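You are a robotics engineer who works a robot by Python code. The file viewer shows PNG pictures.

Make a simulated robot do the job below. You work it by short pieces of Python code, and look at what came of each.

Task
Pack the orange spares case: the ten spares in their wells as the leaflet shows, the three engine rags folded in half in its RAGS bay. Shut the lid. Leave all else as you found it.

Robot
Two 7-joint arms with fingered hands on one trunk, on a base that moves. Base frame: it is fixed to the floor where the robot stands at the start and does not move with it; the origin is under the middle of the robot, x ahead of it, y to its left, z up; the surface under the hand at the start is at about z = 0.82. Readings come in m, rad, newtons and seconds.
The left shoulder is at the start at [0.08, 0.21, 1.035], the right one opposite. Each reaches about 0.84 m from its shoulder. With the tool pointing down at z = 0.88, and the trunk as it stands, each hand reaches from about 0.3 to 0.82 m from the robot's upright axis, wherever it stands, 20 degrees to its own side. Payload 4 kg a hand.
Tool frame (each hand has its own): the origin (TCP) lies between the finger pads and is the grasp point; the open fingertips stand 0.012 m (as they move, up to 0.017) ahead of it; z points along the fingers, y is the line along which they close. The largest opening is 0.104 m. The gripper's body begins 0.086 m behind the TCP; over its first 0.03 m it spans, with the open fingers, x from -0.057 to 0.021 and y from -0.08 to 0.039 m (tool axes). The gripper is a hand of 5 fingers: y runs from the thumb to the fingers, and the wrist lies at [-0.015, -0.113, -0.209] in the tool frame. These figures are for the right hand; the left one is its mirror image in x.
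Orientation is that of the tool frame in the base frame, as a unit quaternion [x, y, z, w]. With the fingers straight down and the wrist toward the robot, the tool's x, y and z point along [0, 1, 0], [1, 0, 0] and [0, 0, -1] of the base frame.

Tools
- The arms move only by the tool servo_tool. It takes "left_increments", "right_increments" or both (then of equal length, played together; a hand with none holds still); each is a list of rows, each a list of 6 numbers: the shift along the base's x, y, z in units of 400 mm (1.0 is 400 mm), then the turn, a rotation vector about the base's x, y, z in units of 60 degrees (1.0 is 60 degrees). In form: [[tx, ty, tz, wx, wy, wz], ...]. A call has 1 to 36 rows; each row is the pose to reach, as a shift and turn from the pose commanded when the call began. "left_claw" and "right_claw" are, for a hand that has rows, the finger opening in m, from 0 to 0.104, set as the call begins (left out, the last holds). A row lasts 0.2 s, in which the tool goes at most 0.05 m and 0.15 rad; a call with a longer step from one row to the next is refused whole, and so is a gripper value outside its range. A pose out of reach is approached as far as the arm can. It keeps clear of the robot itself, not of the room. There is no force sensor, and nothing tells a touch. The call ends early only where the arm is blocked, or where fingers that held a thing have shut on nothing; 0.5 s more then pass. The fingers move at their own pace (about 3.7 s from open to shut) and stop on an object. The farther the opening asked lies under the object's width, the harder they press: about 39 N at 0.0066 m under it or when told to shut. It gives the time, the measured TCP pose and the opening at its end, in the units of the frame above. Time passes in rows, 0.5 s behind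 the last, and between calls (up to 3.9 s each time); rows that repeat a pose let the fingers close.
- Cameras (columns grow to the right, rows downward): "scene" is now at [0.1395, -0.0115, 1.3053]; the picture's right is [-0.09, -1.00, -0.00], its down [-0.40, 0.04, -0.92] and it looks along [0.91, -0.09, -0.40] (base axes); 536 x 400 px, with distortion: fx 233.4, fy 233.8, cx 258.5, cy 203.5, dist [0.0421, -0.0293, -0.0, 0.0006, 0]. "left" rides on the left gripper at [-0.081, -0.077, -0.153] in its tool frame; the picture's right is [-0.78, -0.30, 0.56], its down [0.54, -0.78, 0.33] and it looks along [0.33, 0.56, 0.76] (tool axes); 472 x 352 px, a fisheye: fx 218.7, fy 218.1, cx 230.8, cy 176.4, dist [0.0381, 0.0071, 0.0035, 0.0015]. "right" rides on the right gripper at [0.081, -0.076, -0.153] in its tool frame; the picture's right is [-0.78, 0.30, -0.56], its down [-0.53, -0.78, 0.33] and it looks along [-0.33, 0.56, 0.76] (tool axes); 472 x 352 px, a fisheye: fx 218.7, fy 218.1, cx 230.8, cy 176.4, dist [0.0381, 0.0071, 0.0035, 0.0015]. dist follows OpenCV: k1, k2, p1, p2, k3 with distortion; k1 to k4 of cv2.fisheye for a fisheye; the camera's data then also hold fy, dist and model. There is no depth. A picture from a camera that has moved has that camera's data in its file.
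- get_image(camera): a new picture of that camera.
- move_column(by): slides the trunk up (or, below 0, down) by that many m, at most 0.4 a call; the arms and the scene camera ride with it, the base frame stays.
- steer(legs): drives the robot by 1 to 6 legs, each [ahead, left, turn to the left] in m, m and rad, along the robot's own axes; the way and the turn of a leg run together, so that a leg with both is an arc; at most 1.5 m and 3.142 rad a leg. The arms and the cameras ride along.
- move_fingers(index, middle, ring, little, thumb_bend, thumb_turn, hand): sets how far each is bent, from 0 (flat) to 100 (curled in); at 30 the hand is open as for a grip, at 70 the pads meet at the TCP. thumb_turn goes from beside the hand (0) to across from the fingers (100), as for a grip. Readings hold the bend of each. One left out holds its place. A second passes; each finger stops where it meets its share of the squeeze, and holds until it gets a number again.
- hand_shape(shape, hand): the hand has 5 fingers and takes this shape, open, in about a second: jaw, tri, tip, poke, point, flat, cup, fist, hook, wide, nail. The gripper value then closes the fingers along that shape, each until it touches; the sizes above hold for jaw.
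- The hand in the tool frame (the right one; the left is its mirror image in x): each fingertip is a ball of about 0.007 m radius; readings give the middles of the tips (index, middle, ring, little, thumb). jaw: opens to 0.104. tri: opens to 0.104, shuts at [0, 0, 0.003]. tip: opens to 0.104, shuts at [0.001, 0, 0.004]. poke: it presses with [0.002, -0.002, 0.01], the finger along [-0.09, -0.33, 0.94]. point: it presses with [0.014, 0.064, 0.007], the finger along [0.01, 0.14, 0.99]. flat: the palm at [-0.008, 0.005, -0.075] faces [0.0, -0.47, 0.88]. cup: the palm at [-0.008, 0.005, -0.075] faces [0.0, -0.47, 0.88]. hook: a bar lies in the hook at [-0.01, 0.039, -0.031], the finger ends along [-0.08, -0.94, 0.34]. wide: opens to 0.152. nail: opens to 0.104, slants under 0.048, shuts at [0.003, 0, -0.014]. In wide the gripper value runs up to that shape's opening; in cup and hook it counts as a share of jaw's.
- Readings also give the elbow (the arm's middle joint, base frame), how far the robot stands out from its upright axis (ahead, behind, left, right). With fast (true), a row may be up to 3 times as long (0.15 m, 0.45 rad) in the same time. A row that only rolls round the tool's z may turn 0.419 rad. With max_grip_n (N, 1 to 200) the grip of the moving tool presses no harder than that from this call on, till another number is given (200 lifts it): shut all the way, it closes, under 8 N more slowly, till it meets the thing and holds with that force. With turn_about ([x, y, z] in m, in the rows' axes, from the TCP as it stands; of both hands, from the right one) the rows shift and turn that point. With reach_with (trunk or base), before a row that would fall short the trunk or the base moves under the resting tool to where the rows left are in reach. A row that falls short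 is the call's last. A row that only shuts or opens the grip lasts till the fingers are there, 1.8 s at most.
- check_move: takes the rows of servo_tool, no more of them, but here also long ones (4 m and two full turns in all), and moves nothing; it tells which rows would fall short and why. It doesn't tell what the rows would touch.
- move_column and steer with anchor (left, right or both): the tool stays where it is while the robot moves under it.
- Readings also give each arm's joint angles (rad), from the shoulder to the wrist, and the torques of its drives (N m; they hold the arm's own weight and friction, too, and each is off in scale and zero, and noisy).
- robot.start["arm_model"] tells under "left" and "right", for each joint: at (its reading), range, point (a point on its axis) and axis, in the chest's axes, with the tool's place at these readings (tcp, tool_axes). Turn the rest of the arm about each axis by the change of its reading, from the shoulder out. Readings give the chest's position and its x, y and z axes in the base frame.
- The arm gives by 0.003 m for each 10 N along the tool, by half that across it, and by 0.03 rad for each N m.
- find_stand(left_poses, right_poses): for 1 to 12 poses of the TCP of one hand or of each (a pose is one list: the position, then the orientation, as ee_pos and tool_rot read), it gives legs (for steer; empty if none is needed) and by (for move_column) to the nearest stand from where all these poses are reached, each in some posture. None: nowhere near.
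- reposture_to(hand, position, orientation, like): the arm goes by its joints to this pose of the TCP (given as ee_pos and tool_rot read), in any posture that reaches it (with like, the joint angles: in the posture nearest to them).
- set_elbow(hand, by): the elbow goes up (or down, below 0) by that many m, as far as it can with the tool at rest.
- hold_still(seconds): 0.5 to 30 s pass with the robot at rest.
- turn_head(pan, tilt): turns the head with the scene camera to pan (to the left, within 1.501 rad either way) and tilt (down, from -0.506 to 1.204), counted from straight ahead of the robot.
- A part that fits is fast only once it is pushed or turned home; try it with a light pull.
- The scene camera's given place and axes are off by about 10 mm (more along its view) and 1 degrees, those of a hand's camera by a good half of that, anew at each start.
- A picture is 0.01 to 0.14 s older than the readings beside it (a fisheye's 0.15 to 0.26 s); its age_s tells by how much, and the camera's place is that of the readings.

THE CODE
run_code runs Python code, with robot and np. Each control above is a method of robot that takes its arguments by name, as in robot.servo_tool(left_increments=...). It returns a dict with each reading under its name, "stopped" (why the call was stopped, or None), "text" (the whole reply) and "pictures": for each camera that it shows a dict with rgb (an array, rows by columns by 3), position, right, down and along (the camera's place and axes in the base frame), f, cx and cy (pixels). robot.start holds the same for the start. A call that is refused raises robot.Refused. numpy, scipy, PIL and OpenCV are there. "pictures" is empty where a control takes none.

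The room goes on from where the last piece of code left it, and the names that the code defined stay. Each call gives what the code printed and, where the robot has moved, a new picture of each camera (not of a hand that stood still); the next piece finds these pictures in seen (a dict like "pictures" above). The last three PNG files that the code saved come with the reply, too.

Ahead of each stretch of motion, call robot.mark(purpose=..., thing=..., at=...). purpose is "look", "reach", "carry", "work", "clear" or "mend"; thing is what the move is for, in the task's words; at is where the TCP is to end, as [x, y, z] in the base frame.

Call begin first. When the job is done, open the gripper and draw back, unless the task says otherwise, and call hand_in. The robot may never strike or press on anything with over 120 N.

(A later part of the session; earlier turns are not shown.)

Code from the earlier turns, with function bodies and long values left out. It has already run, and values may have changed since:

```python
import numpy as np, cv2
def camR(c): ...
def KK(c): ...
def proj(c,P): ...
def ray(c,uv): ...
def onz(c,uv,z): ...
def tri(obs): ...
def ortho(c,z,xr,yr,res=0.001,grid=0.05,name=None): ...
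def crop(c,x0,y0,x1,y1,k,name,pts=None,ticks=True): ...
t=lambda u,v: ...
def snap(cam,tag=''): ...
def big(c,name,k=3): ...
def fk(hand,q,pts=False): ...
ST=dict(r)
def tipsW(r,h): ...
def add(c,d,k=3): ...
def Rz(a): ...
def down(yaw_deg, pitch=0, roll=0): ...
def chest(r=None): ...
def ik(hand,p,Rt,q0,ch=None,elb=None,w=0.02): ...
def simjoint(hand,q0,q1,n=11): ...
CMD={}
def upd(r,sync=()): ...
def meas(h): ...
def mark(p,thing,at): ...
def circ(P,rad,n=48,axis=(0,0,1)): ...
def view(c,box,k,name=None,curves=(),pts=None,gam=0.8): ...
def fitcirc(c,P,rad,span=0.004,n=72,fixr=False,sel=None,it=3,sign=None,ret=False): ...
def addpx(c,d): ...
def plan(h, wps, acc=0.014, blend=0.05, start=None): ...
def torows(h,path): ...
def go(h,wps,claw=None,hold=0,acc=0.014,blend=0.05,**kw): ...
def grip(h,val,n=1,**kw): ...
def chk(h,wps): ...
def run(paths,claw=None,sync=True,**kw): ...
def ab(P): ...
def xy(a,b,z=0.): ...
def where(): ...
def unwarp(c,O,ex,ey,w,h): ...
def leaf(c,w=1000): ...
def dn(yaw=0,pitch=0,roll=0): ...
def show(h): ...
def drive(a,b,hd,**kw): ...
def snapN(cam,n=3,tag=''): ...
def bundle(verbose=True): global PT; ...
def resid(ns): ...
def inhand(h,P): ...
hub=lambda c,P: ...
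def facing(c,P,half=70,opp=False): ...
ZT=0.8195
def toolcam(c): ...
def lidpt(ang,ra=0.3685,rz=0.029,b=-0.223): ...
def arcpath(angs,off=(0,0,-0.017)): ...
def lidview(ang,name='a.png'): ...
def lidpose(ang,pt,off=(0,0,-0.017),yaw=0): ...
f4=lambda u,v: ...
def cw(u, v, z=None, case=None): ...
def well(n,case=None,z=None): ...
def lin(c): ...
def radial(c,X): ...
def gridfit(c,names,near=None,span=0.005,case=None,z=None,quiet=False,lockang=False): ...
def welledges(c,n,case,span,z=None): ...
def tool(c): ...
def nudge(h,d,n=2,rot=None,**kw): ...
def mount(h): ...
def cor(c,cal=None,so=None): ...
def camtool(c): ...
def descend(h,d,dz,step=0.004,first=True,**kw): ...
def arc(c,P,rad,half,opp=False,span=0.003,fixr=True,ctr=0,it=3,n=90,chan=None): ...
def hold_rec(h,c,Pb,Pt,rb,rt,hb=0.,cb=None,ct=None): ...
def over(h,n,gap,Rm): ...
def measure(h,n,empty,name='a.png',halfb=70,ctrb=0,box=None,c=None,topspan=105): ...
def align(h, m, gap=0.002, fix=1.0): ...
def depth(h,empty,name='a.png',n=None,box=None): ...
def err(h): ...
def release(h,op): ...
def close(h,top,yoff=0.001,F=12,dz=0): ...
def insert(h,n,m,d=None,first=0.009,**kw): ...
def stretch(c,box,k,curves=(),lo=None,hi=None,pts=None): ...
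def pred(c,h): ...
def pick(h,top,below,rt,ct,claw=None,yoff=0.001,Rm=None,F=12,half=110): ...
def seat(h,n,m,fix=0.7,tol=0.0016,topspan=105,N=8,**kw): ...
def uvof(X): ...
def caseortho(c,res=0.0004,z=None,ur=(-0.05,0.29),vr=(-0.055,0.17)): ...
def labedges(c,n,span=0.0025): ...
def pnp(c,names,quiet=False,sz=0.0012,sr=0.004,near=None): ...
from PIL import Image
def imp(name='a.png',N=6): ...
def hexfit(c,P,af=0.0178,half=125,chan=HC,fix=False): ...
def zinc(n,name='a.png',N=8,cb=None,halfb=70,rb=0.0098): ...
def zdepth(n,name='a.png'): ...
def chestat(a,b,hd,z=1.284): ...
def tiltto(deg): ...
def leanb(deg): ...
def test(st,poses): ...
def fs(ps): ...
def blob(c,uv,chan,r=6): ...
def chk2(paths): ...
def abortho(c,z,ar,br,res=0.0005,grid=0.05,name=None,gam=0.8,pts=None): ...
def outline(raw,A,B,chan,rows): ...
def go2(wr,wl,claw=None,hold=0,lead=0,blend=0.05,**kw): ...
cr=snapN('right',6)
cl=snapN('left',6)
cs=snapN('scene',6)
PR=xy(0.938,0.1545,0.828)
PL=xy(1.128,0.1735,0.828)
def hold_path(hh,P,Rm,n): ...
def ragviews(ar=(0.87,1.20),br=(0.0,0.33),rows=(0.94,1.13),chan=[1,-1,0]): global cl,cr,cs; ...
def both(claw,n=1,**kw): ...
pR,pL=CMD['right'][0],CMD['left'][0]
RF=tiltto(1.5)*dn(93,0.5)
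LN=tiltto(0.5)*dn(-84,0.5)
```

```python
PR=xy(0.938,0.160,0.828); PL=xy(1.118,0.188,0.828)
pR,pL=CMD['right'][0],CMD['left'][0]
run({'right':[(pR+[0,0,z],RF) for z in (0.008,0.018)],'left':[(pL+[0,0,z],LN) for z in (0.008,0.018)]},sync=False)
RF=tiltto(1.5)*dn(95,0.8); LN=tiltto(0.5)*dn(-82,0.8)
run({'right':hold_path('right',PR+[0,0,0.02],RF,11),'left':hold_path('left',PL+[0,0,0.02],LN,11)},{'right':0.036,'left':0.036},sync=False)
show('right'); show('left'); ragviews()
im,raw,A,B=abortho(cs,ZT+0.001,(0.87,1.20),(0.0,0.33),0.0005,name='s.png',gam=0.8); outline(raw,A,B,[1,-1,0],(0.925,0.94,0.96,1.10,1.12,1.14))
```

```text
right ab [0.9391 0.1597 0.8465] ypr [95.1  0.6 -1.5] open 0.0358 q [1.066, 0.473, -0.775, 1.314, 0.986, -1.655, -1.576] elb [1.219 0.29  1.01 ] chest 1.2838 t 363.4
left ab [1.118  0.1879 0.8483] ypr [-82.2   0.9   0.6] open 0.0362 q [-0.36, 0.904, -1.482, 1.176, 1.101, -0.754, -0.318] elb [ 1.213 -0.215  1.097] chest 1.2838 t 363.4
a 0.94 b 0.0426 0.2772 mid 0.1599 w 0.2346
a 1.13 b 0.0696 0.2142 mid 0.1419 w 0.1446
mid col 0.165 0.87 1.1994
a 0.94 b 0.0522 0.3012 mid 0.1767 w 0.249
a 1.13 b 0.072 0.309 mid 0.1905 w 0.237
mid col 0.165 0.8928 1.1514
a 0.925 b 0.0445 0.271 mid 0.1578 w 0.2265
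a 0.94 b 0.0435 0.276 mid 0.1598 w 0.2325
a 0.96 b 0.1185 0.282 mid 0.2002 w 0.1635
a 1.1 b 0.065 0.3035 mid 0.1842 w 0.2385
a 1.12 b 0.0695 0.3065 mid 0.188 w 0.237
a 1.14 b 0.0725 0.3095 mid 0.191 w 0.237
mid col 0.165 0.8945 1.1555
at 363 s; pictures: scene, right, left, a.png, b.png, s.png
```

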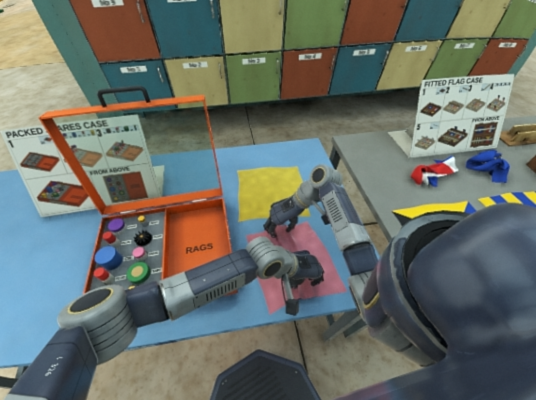

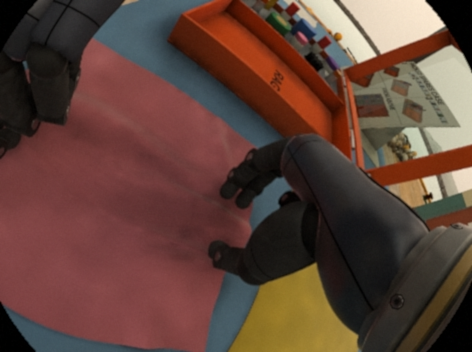

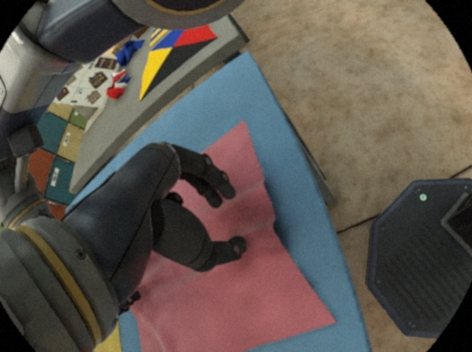

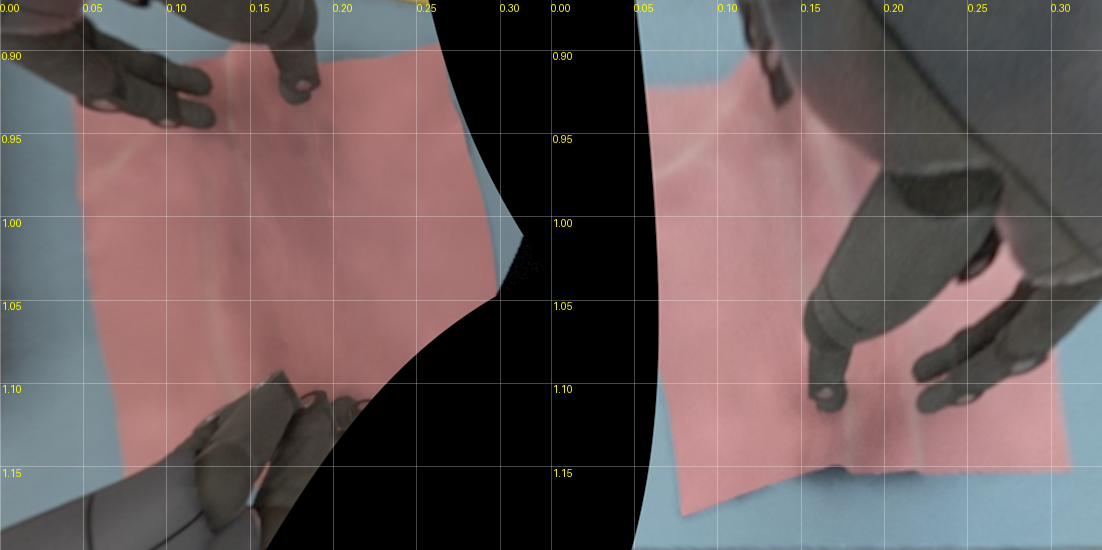

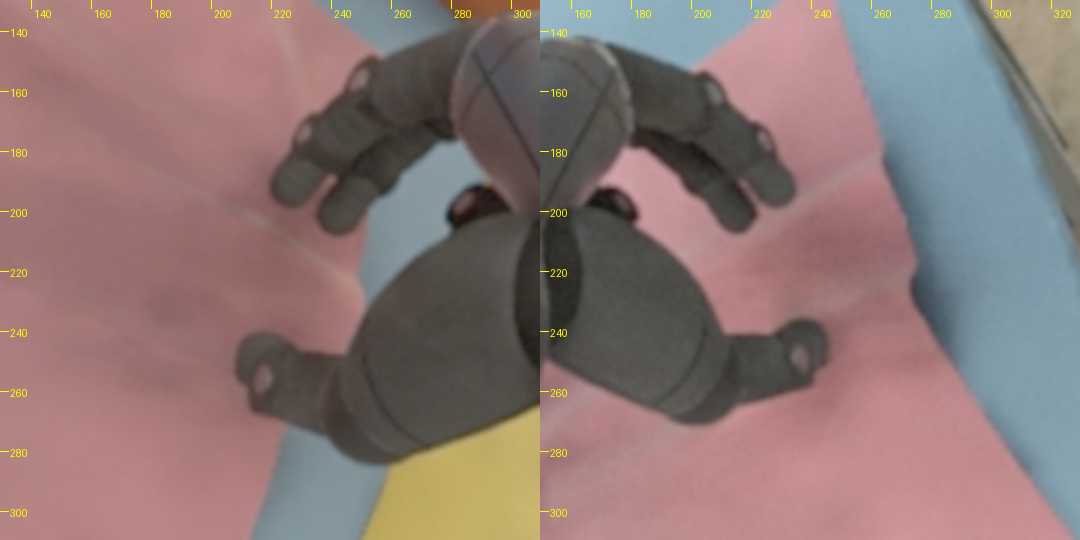

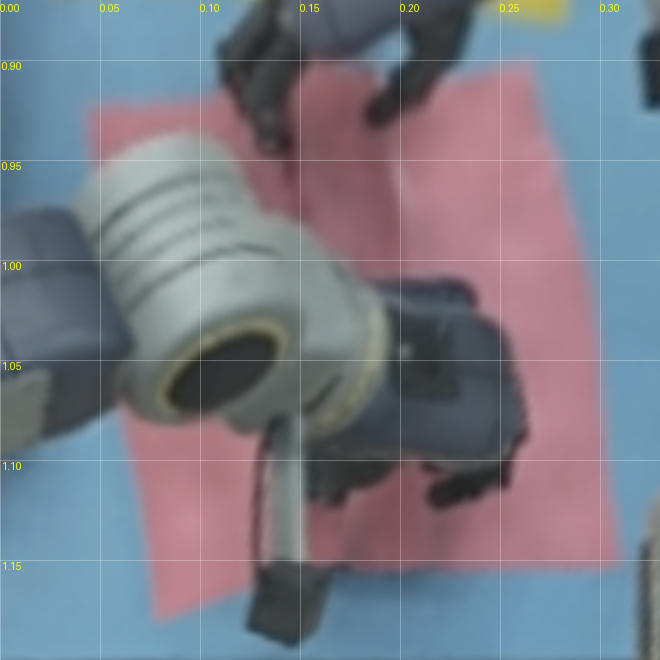

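```python
PR=xy(0.941,0.153,0.828); PL=xy(1.118,0.187,0.828)
mark('work','pink rag',PR)
dz=[0.015,0.009,0.004,0.001,0]
run({'right':[(PR+[0,0,z],RF) for z in dz],'left':[(PL+[0,0,z],LN) for z in dz]},sync=False); print(err('right'),err('left'))
both({'right':0.0,'left':0.0},2,max_grip_n=25); ragviews()
```

```text
right off by [ 0.0007 -0.0005  0.0049] 0.008612924237959665
left off by [0.0005 0.     0.0047] 0.004759041458833946
[ 0.7287 -0.4677  4.9   ] [0.5169 0.0163 4.7   ]
right off by [ 0.0025 -0.0058  0.0053] 0.013687959594470457
left off by [ 0.0013 -0.0022  0.0029] 0.002792032377926404
[ 2.5287 -5.7677  5.3   ] [ 1.3169 -2.1837  2.9   ]
right ab [0.9428 0.147  0.8333] ypr [95.1  1.4 -1.7] open 0.0003 q [1.052, 0.449, -0.778, 1.288, 0.984, -1.613, -1.599] elb [1.222 0.284 1.007] chest 1.2838 t 367.5
left ab [1.119  0.1847 0.8309] ypr [-82.2   0.9   0.5] open 0.0 q [-0.374, 0.874, -1.48, 1.127, 1.11, -0.721, -0.36] elb [ 1.218 -0.211  1.09 ] chest 1.2838 t 367.5
[[0.008, 0.0098, 0.0051], [-0.0093, -0.0056, -0.0029], [0.0002, 0.012, -0.0059]]
[[-0.0068, -0.0024, 0.002], [0.0097, -0.0069, 0.0], [-0.0005, -0.0089, 0.001]]
a 0.94 b 0.0564 0.2646 mid 0.1605 w 0.2082
a 1.13 b 0.0744 0.1998 mid 0.1371 w 0.1254
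mid col 0.165 0.9072 1.179
a 0.94 b 0.0588 0.1992 mid 0.129 w 0.1404
a 1.13 b 0.0768 0.2922 mid 0.1845 w 0.2154
mid col 0.165 0.87 1.1478
at 368 s; pictures: scene, right, left, a.png, b.png
```

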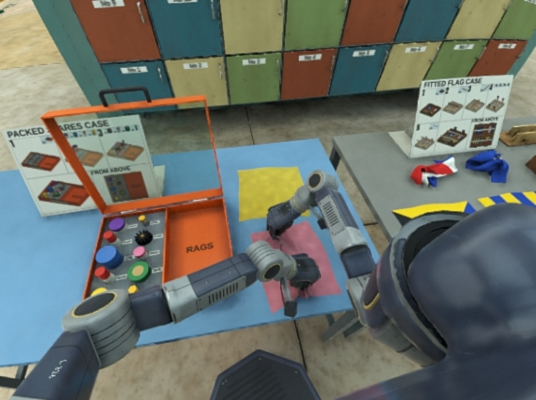

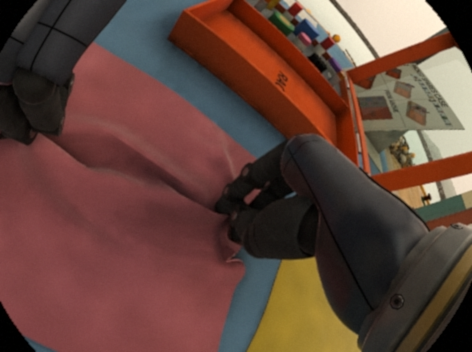

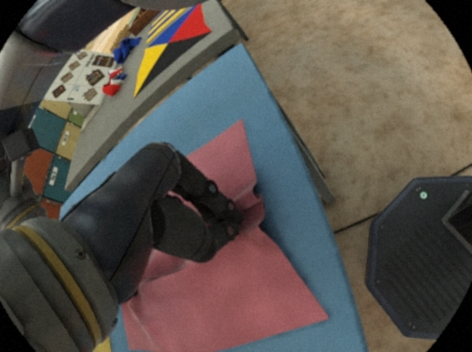

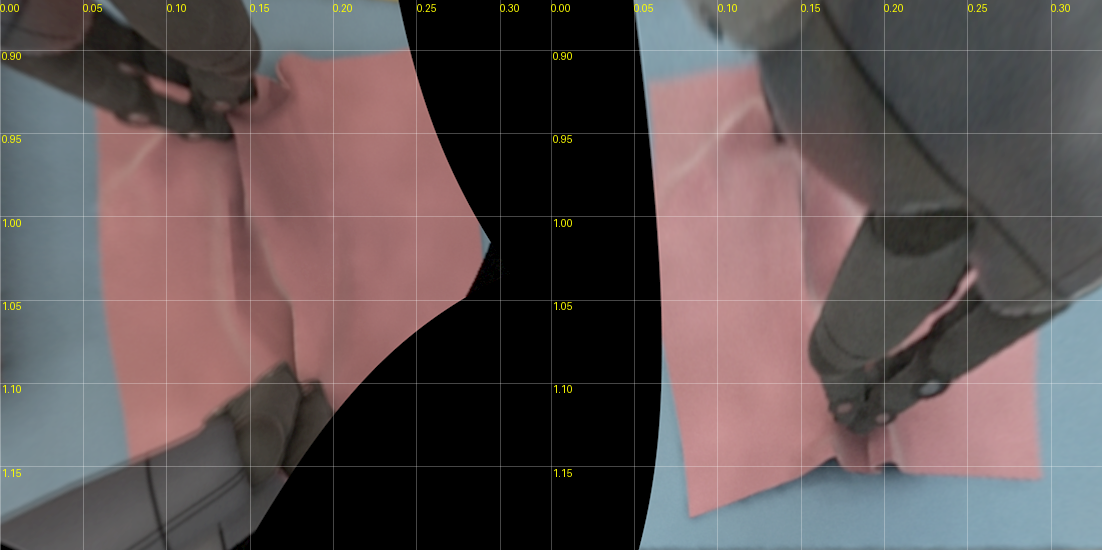

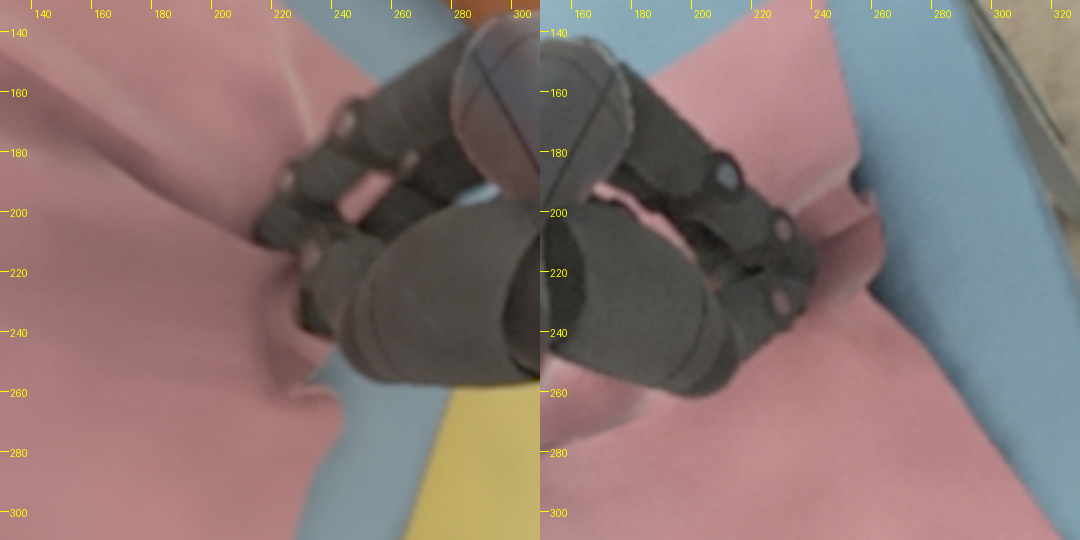

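```python
pR,pL=CMD['right'][0],CMD['left'][0]
dz=[0.004,0.008,0.013,0.018,0.024,0.03,0.03]
try: run({'right':[(pR+[0,0,z],RF) for z in dz],'left':[(pL+[0,0,z],LN) for z in dz]},sync=False)
except RuntimeError: print('was stopped')
show('right'); show('left')
for hh in ('right','left'): print(np.array(ST[hh+'_fingertips'])[[0,1,4]].tolist())
ragviews()
```

```text
right ab [0.9417 0.1528 0.8571] ypr [95.   0.6 -1.6] open 0.0 q [1.058, 0.464, -0.766, 1.363, 0.979, -1.674, -1.539] elb [1.22  0.288 1.009] chest 1.2833 t 369.6
left ab [1.1179 0.1861 0.8584] ypr [-82.2   0.9   0.6] open 0.0026 q [-0.344, 0.922, -1.489, 1.21, 1.103, -0.771, -0.295] elb [ 1.21  -0.218  1.101] chest 1.2833 t 369.6
[[0.0078, 0.0079, 0.0042], [-0.0097, -0.0071, -0.0033], [-0.0022, 0.0125, -0.0044]]
[[-0.0089, 0.0029, 0.0039], [0.0102, 0.0022, 0.0025], [-0.0001, -0.01, 0.0001]]
a 0.94 b 0.0594 0.2802 mid 0.1698 w 0.2208
a 1.13 b 0.0744 0.2136 mid 0.144 w 0.1392
mid col 0.165 0.9024 1.1976
a 0.94 b 0.0624 0.3156 mid 0.189 w 0.2532
a 1.13 b 0.0768 0.2922 mid 0.1845 w 0.2154
mid col 0.165 0.891 1.152
at 370 s; pictures: scene, right, left, a.png, b.png
```

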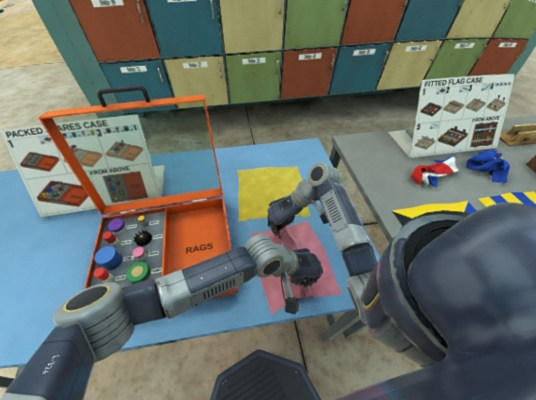

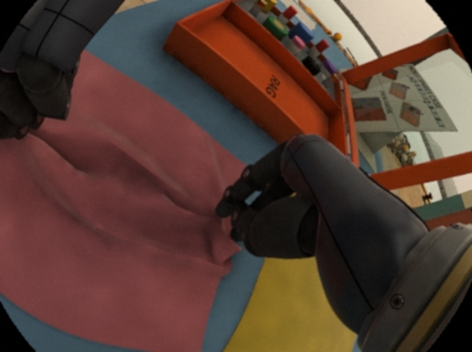

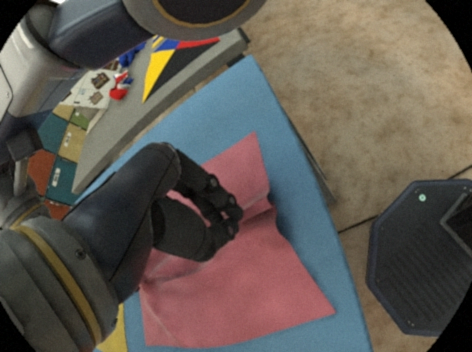

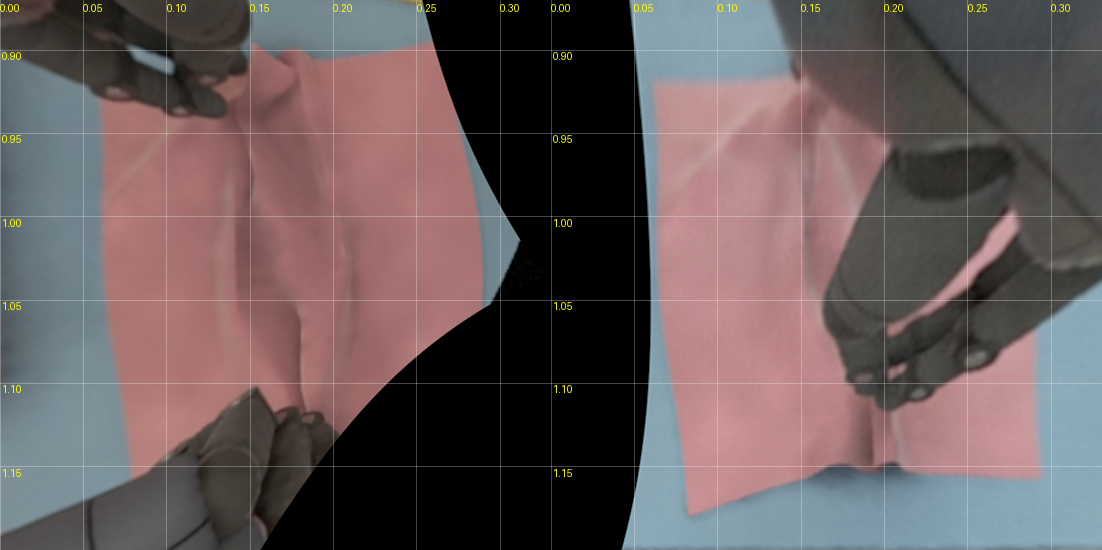

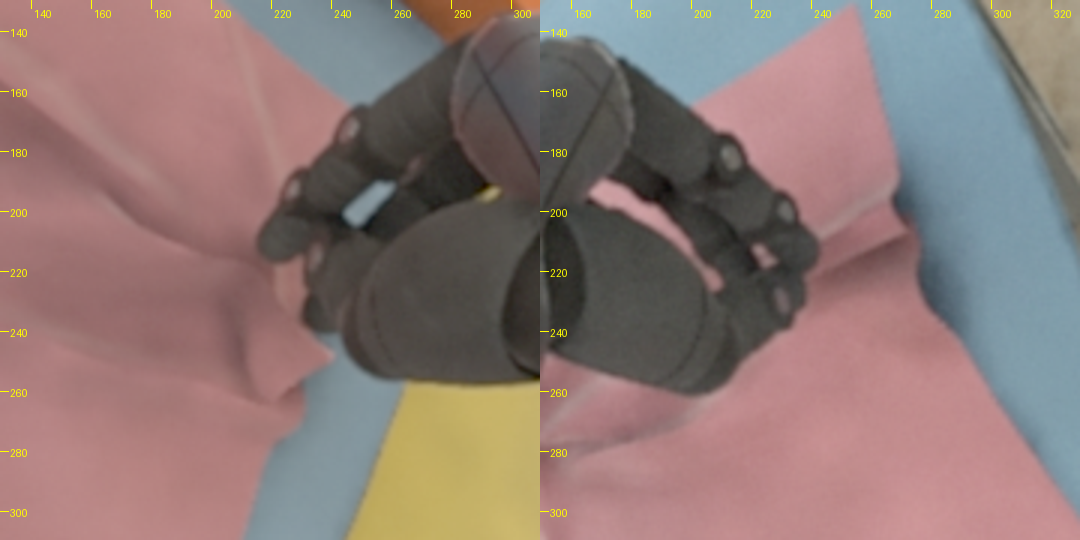

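```python
mark('mend','pink rag',PL)
upd(robot.hand_shape(shape='jaw',hand='left')); show('left'); print(ST['left_fingertips'])
PL=xy(1.124,0.188,0.828)
run({'left':hold_path('left',PL+[0,0,0.022],LN,9)+[(PL+[0,0,z],LN) for z in (0.016,0.01,0.005,0.002,0,0)]},{'left':0.048},sync=False)
print(err('left')); show('left'); print(ab(tipsW(ST,'left')).round(4)); ragviews()
```

```text
left ab [1.118  0.1861 0.8581] ypr [-82.2   0.9   0.5] open 0.0973 q [-0.344, 0.922, -1.489, 1.208, 1.103, -0.771, -0.297] elb [ 1.21  -0.218  1.101] chest 1.2833 t 370.4
[[-0.0078, 0.054, 0.0042], [0.0108, 0.053, 0.005], [0.0274, 0.0506, 0.0015], [0.0429, 0.0473, -0.0154], [-0.0001, -0.057, 0.0017]]
left off by [-0.0001  0.0002  0.0048] 0.004953608857250006
[-0.1064  0.1585  4.8   ]
left ab [1.1239 0.1882 0.8328] ypr [-82.2   0.7   0.6] open 0.0483 q [-0.37, 0.878, -1.492, 1.152, 1.087, -0.724, -0.321] elb [ 1.218 -0.212  1.091] chest 1.2834 t 374.0
[[1.1251 0.2198 0.8294]
 [1.1089 0.2172 0.8298]
 [1.093  0.216  0.8334]
 [1.0772 0.2155 0.8468]
 [1.1281 0.1566 0.8293]]
a 0.94 b 0.0594 0.2802 mid 0.1698 w 0.2208
a 1.13 b 0.0744 0.2142 mid 0.1443 w 0.1398
mid col 0.165 0.87 1.1982
a 0.94 b 0.0624 0.1974 mid 0.1299 w 0.135
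a 1.13 b 0.0768 0.2922 mid 0.1845 w 0.2154
mid col 0.165 0.87 1.1508
at 374 s; pictures: scene, left, a.png, b.png
```

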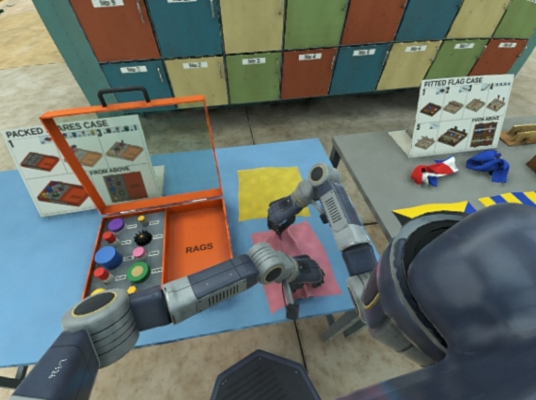

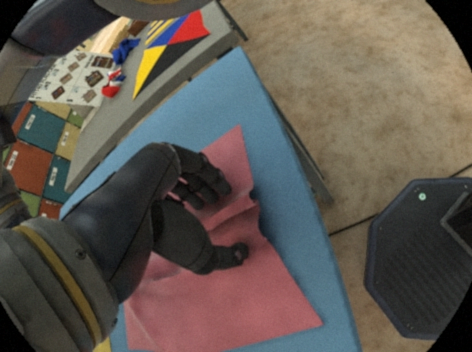

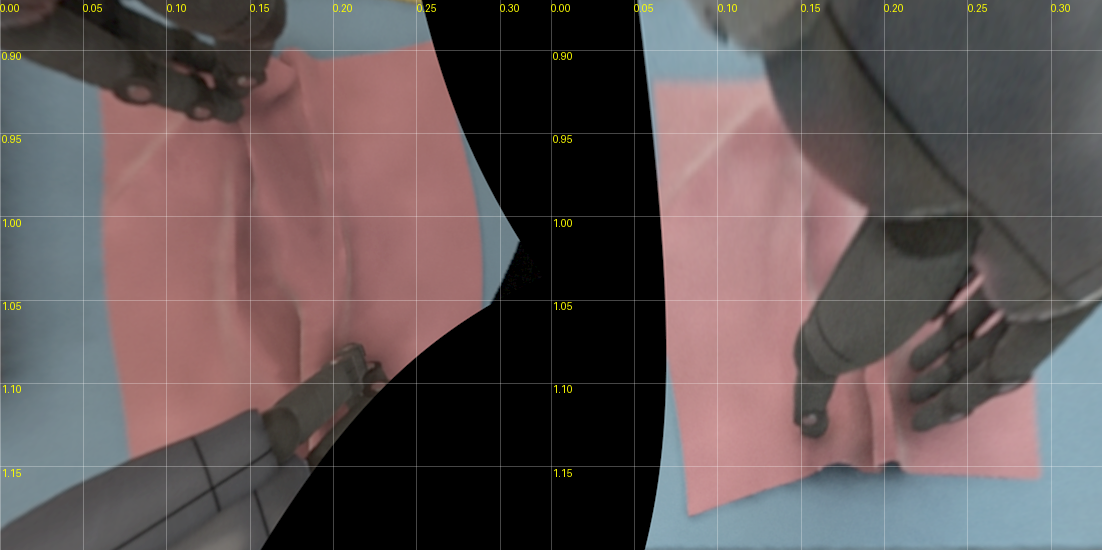

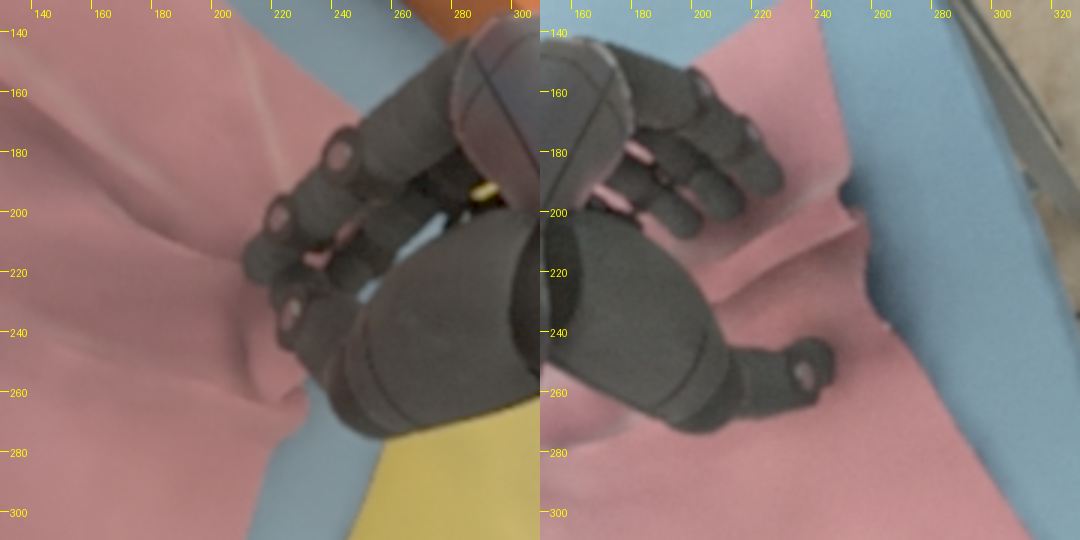

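```python
show('right'); print(ST['right_shape'],ST['right_fingertips'])
mark('work','pink rag',PL)
try: run({'left':[CMD['left']]*2},{'left':0.0},sync=False,max_grip_n=25)
except RuntimeError: print('was stopped')
print(err('left')); show('left'); print(ST['left_fingertips']); ragviews()
view(cs,(230,190,360,320),7,'s.png')
```

```text
right ab [0.9422 0.1528 0.8567] ypr [95.   0.6 -1.6] open 0.0022 q [1.056, 0.464, -0.766, 1.36, 0.981, -1.672, -1.541] elb [1.22  0.288 1.009] chest 1.2834 t 374.0
tri [[0.0071, 0.0004, 0.0042], [-0.009, -0.0018, -0.0002], [-0.0249, -0.0054, -0.0642], [-0.0368, -0.0059, -0.069], [0.0, -0.0028, -0.0023]]
STOPPED: stopped in row 1 (right hand): the held thing left the tool; the commanded pose is now the measured one
time_s: 376.0
left_ee_pos: [1.0895, 0.3317, 0.8332]
left_tool_rot: [-0.133, 0.991, 0.012, -0.006]
left_opening: 0.0224
left_shape: jaw
left_bend: [66.0, 66.0, 69.0, 69.0, 57.0, 100.0]
left_fingertips: [[-0.0059, 0.0135, 0.0037], [0.011, 0.0127, 0.0029], [0.0279, 0.0086, 0.0006], [0.0426, 0.011, -0.0117], [-0.0004, -0.0243, 0.0032]]
left_joint angles: [-0.367, 0.873, -1.489, 1.154, 1.091, -0.717, -0.33]
left_joint torques: [-0.4, 11.28, 4.6, 3.17, 0.24, 0.9, -0.2]
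left_elbow: [1.236, -0.055, 1.0889]
right_ee_pos: [0.9144, 0.2716, 0.8567]
right_tool_rot: [0.994, 0.108, -0.013, 0.007]
right_openi
left off by [-0.0013  0.0018  0.0052] 0.010237954457688292
was stopped
[0. 0. 0.]
left ab [1.1229 0.1899 0.8332] ypr [-82.1   1.5   0.5] open 0.0224 q [-0.367, 0.873, -1.489, 1.154, 1.091, -0.717, -0.33] elb [ 1.219 -0.212  1.089] chest 1.2832 t 376.0
[[-0.0059, 0.0135, 0.0037], [0.011, 0.0127, 0.0029], [0.0279, 0.0086, 0.0006], [0.0426, 0.011, -0.0117], [-0.0004, -0.0243, 0.0032]]
a 0.94 b 0.0588 0.276 mid 0.1674 w 0.2172
a 1.13 b 0.0756 0.213 mid 0.1443 w 0.1374
mid col 0.165 0.8778 1.1946
a 0.94 b 0.0564 0.198 mid 0.1272 w 0.1416
a 1.13 b 0.078 0.2856 mid 0.1818 w 0.2076
mid col 0.165 0.87 1.1526
at 376 s; pictures: scene, left, a.png, b.png, s.png
```

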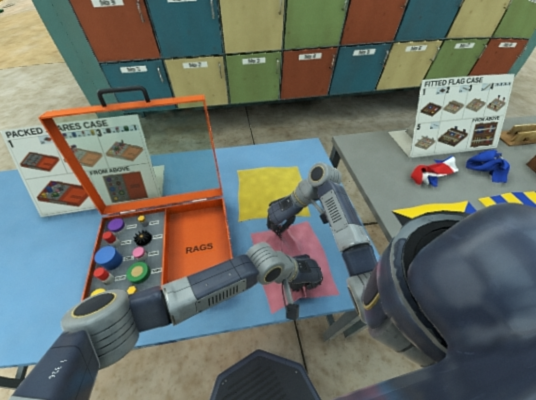

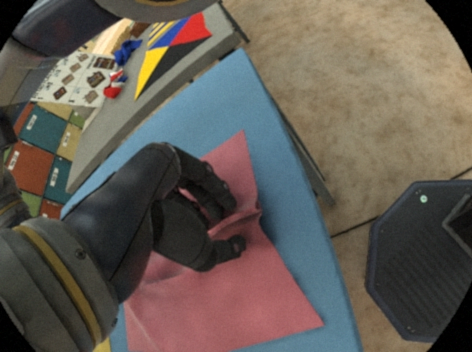

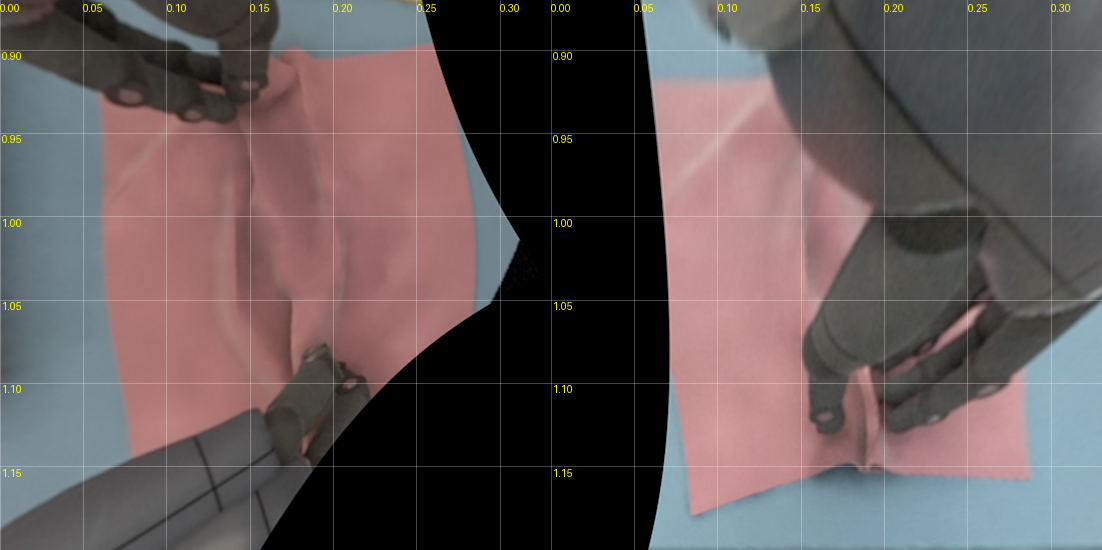

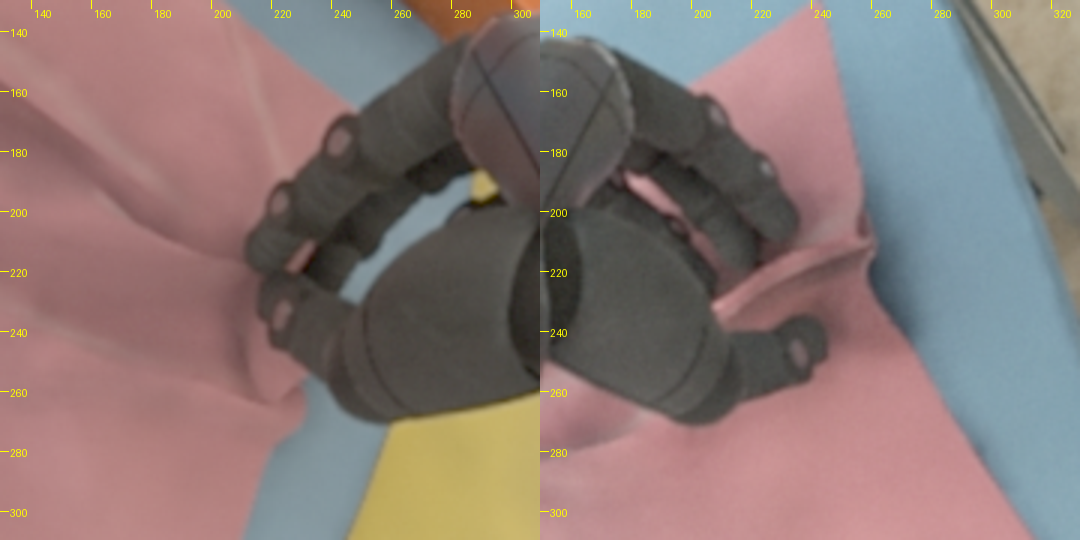

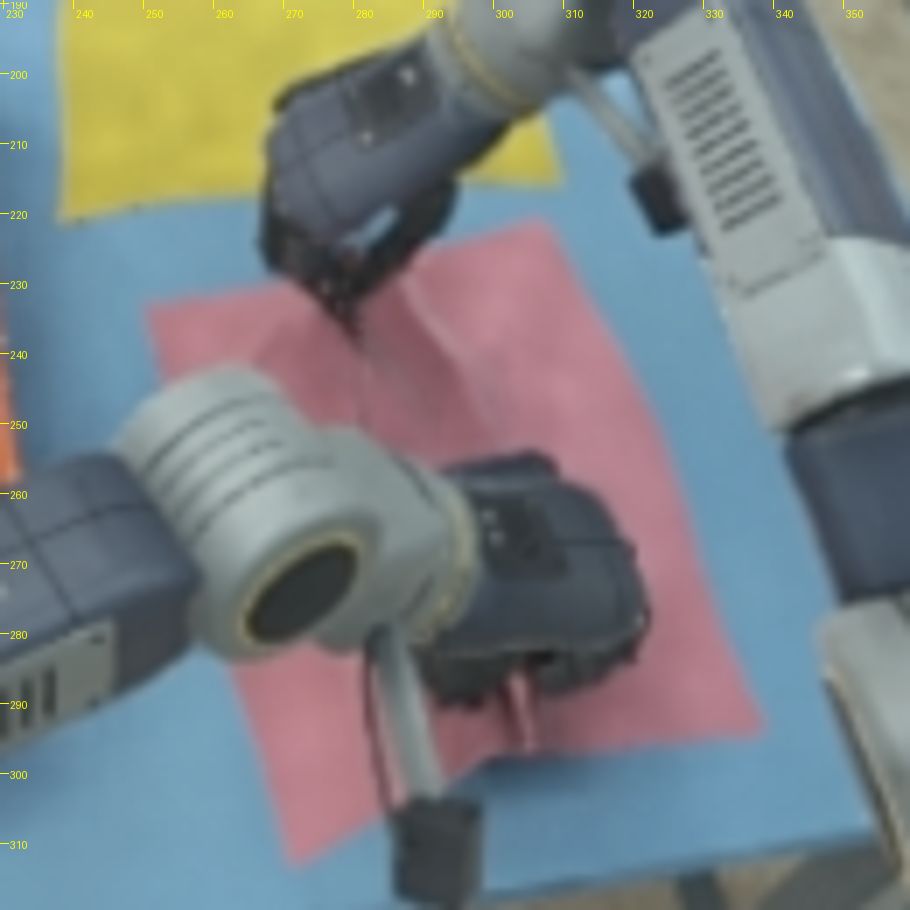

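```python
upd(robot.hand_shape(shape='jaw',hand='right'))
pL=PL+[0,0,0.001]
try: run({'left':[(pL,LN)]*7,'right':[CMD['right']]*7},{'left':0.0,'right':0.06},sync=False,max_grip_n=25)
except RuntimeError: print('was stopped')
print(err('left')); show('left'); print(ST['left_fingertips']); show('right'); ragviews()
```

```text
left off by [-0.0024  0.0011  0.0059] 0.008198010786645168
[-2.4064  1.0585  5.9   ]
left ab [1.1217 0.1894 0.8349] ypr [-82.1   1.3   0.8] open 0.0 q [-0.367, 0.876, -1.487, 1.155, 1.086, -0.719, -0.326] elb [ 1.218 -0.213  1.09 ] chest 1.2833 t 378.6
[[-0.007, 0.0029, 0.004], [0.0132, -0.0006, 0.0042], [0.0283, -0.001, 0.0008], [0.0414, 0.0018, -0.0112], [-0.0016, -0.0106, 0.003]]
right ab [0.9419 0.1527 0.8567] ypr [95.   0.6 -1.6] open 0.0602 q [1.058, 0.464, -0.766, 1.361, 0.979, -1.674, -1.541] elb [1.22  0.288 1.009] chest 1.2833 t 378.6
a 0.94 b 0.0528 0.273 mid 0.1629 w 0.2202
a 1.13 b 0.0924 0.2136 mid 0.153 w 0.1212
mid col 0.165 0.87 1.1958
a 0.94 b 0.0552 0.2088 mid 0.132 w 0.1536
a 1.13 b 0.0942 0.27 mid 0.1821 w 0.1758
mid col 0.165 0.87 1.1586
at 379 s; pictures: scene, right, left, a.png, b.png
```

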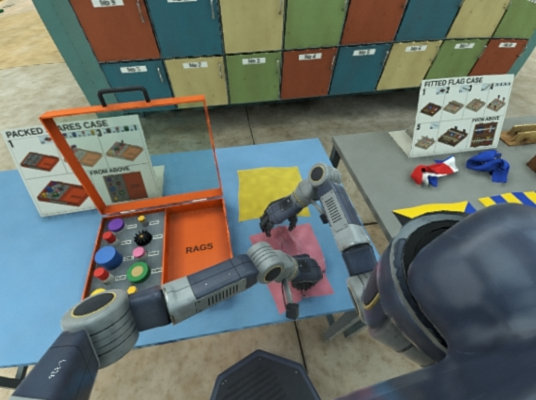

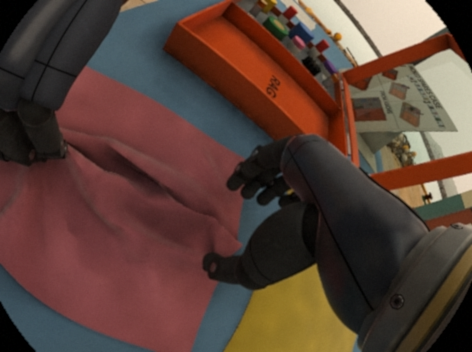

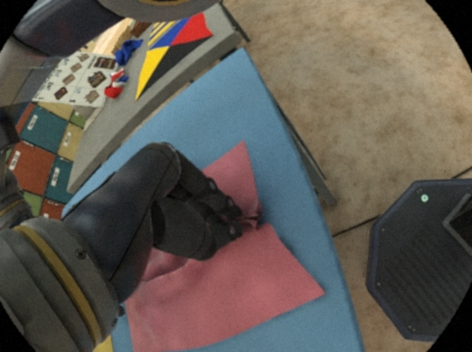

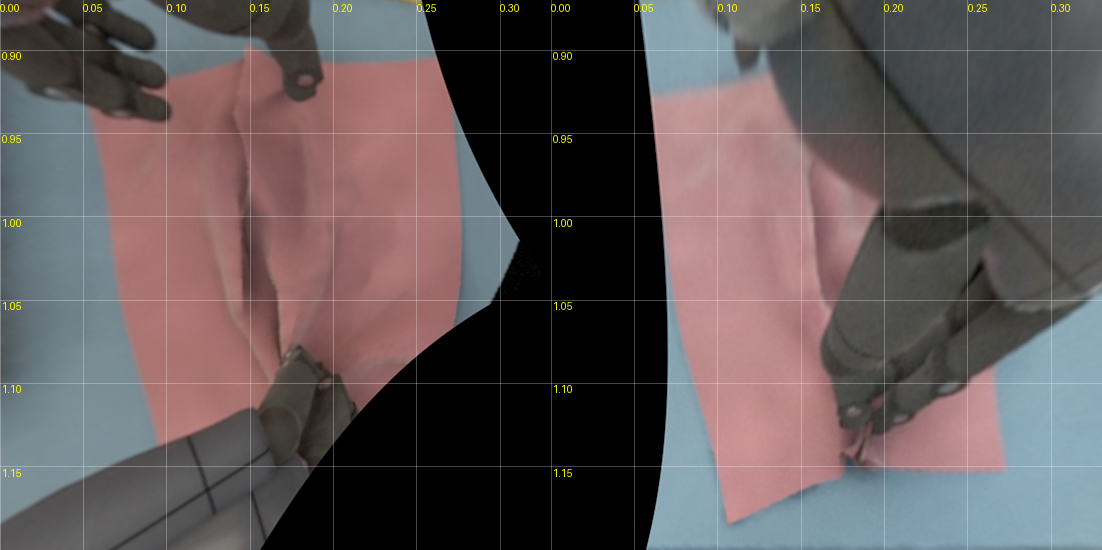

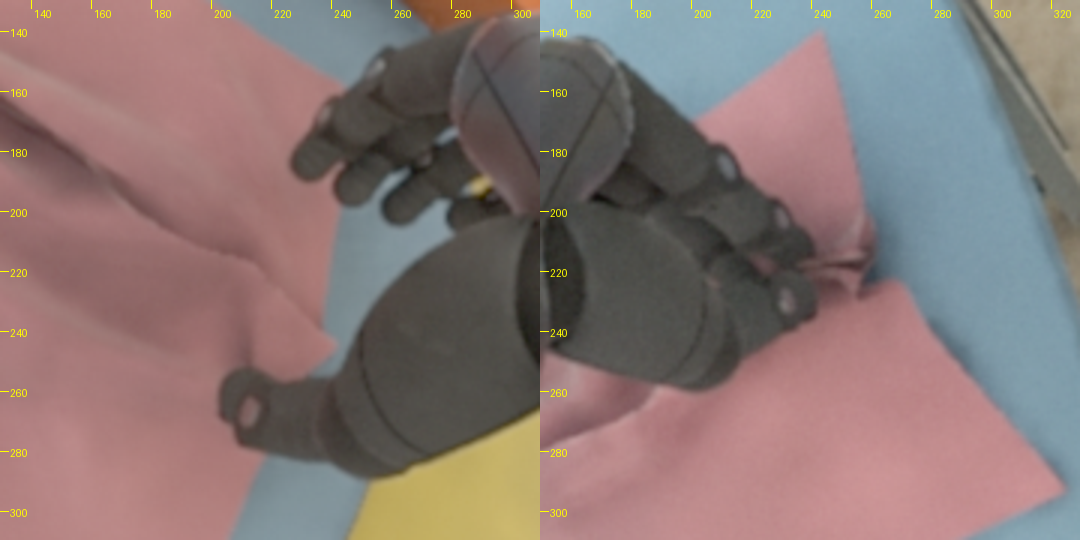

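```python
PR=xy(0.945,0.156,0.829)
pL=CMD['left'][0]
try: run({'left':[(pL+[0,0,z],LN) for z in (0.004,0.008,0.013,0.018,0.024,0.03,0.03,0.03)],'right':[(PR+[0,0,z],RF) for z in (0.026,0.022,0.016,0.01,0.005,0.002,0,0)]},{'right':0.05},sync=False)
except RuntimeError: print('was stopped')
print(err('right')); show('left'); print(ST['left_fingertips']); show('right'); ragviews()
view(cs,(230,190,360,320),7,'s.png')
```

```text
right off by [ 0.0009 -0.0002  0.0042] 0.008398134578014839
[ 0.9444 -0.1538  4.2   ]
left ab [1.1243 0.1884 0.8594] ypr [-82.2   1.    0.6] open 0.0 q [-0.349, 0.906, -1.471, 1.222, 1.072, -0.784, -0.279] elb [ 1.213 -0.217  1.097] chest 1.2834 t 381.1
[[-0.007, 0.0029, 0.004], [0.0117, -0.0023, 0.0031], [0.0283, -0.001, 0.0008], [0.0414, 0.0018, -0.0112], [-0.0016, -0.0106, 0.003]]
right ab [0.9459 0.1557 0.8332] ypr [95.1  0.3 -1.8] open 0.0493 q [1.066, 0.435, -0.771, 1.314, 0.951, -1.63, -1.602] elb [1.226 0.283 1.005] chest 1.2834 t 381.1
a 0.94 b 0.0528 0.273 mid 0.1629 w 0.2202
a 1.13 b 0.0912 0.2106 mid 0.1509 w 0.1194
mid col 0.165 0.87 1.1958
a 0.94 b 0.0498 0.3186 mid 0.1842 w 0.2688
a 1.13 b 0.0936 0.2634 mid 0.1785 w 0.1698
mid col 0.165 0.9066 1.1604
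at 381 s; pictures: scene, right, left, a.png, b.png, s.png
```

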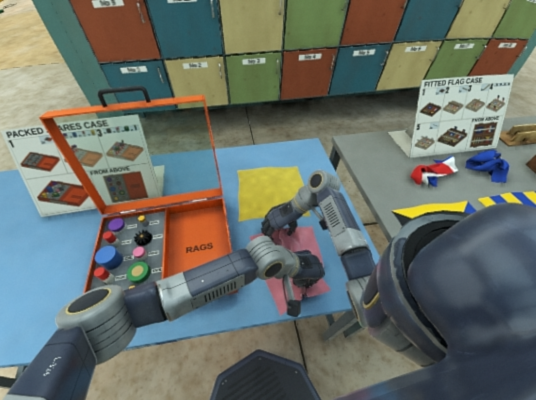

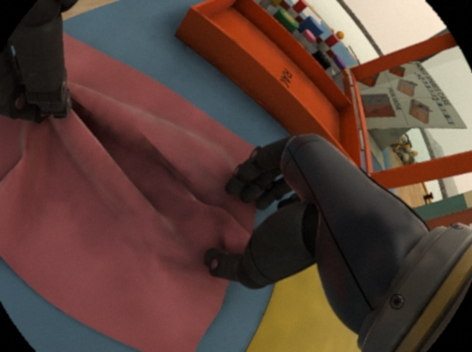

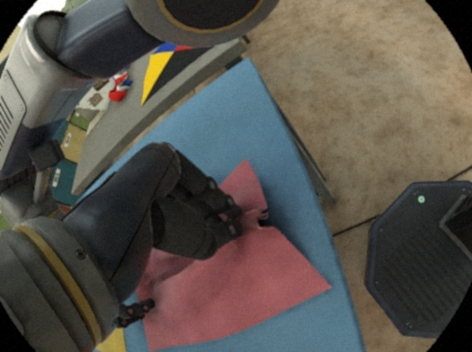

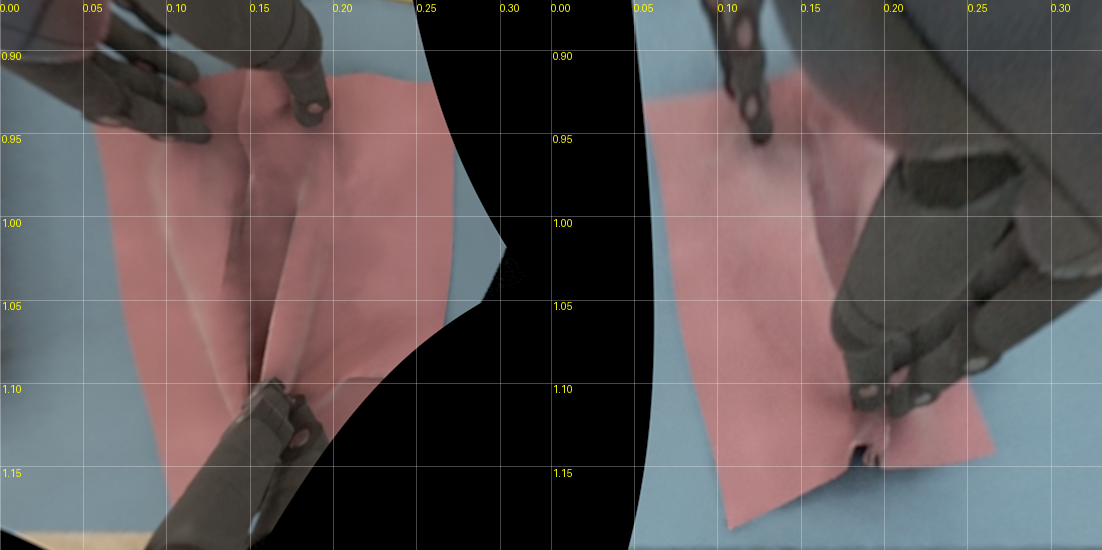

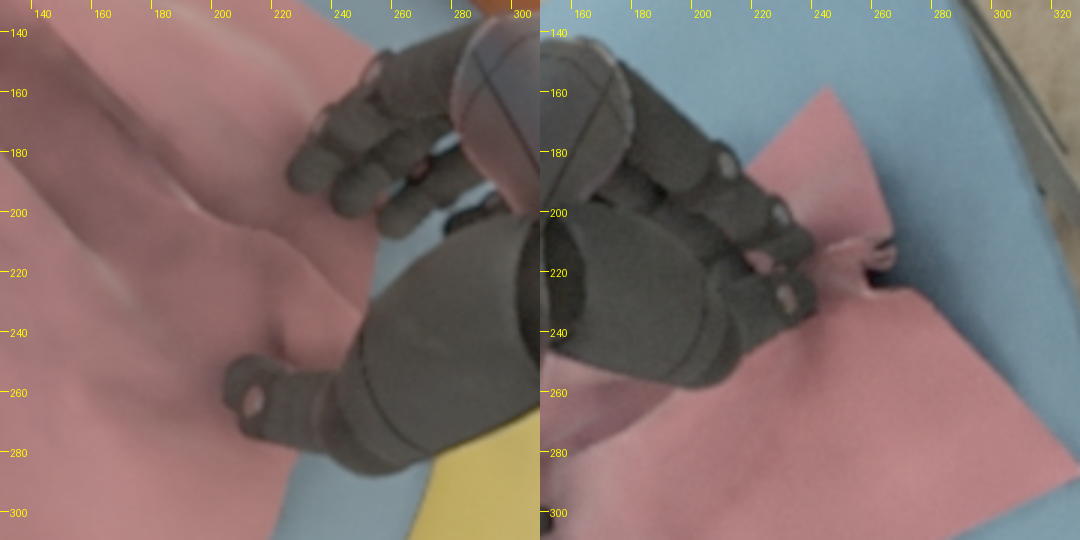

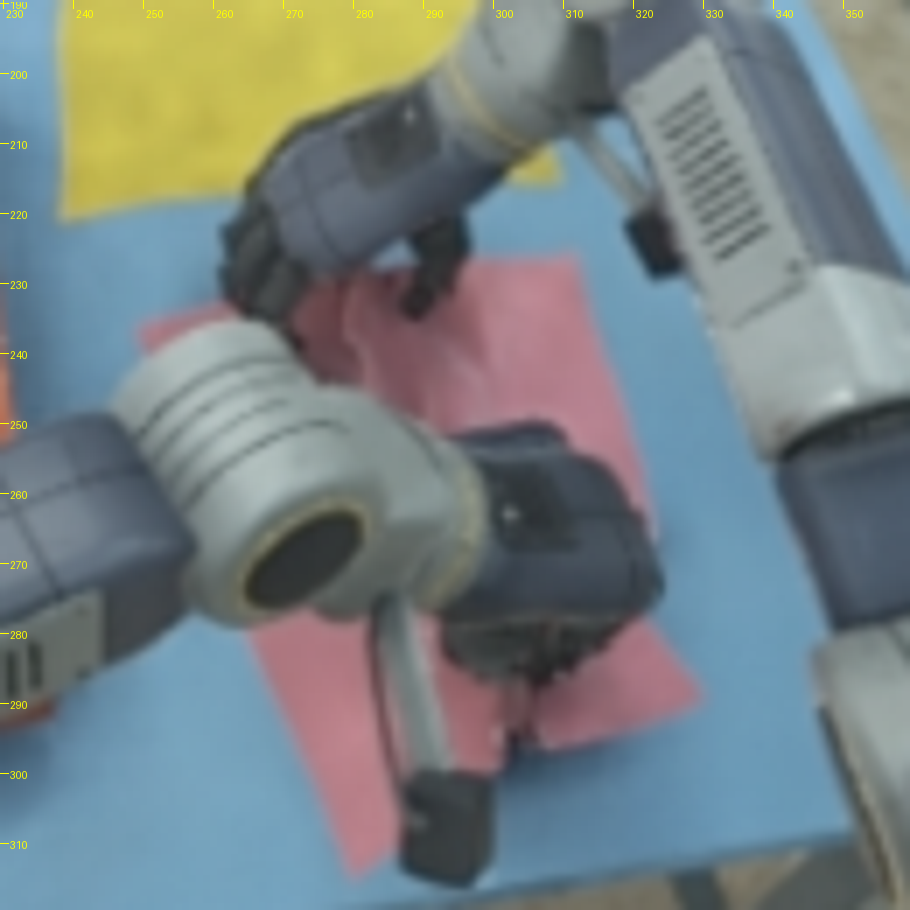

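```python
mark('work','pink rag',PR)
try: run({'right':[CMD['right']]*2},{'right':0.0},sync=False,max_grip_n=25)
except RuntimeError: print('was stopped')
print(err('right')); show('right'); print(ST['right_fingertips']); show('left'); ragviews()
```

```text
[-0.7556  0.4462  2.1   ]
right ab [0.9443 0.1565 0.8311] ypr [95.   0.7 -1.9] open 0.0144 q [1.068, 0.435, -0.77, 1.306, 0.956, -1.627, -1.611] elb [1.227 0.283 1.005] chest 1.2834 t 383.0
[[0.0056, 0.0069, 0.0025], [-0.0117, 0.0085, 0.0006], [-0.0272, 0.0109, 0.0013], [-0.0427, 0.0116, -0.0114], [0.0019, -0.0054, -0.0008]]
left ab [1.1237 0.1886 0.8594] ypr [-82.2   1.    0.6] open 0.0 q [-0.347, 0.904, -1.473, 1.225, 1.068, -0.784, -0.278] elb [ 1.213 -0.217  1.097] chest 1.2834 t 383.0
a 0.94 b 0.0654 0.2628 mid 0.1641 w 0.1974
a 1.13 b 0.093 0.2082 mid 0.1506 w 0.1152
mid col 0.165 0.87 1.1916
a 0.94 b 0.0696 0.3234 mid 0.1965 w 0.2538
a 1.13 b 0.0948 0.2622 mid 0.1785 w 0.1674
mid col 0.165 0.9066 1.1622
at 384 s; pictures: scene, right, a.png, b.png
```

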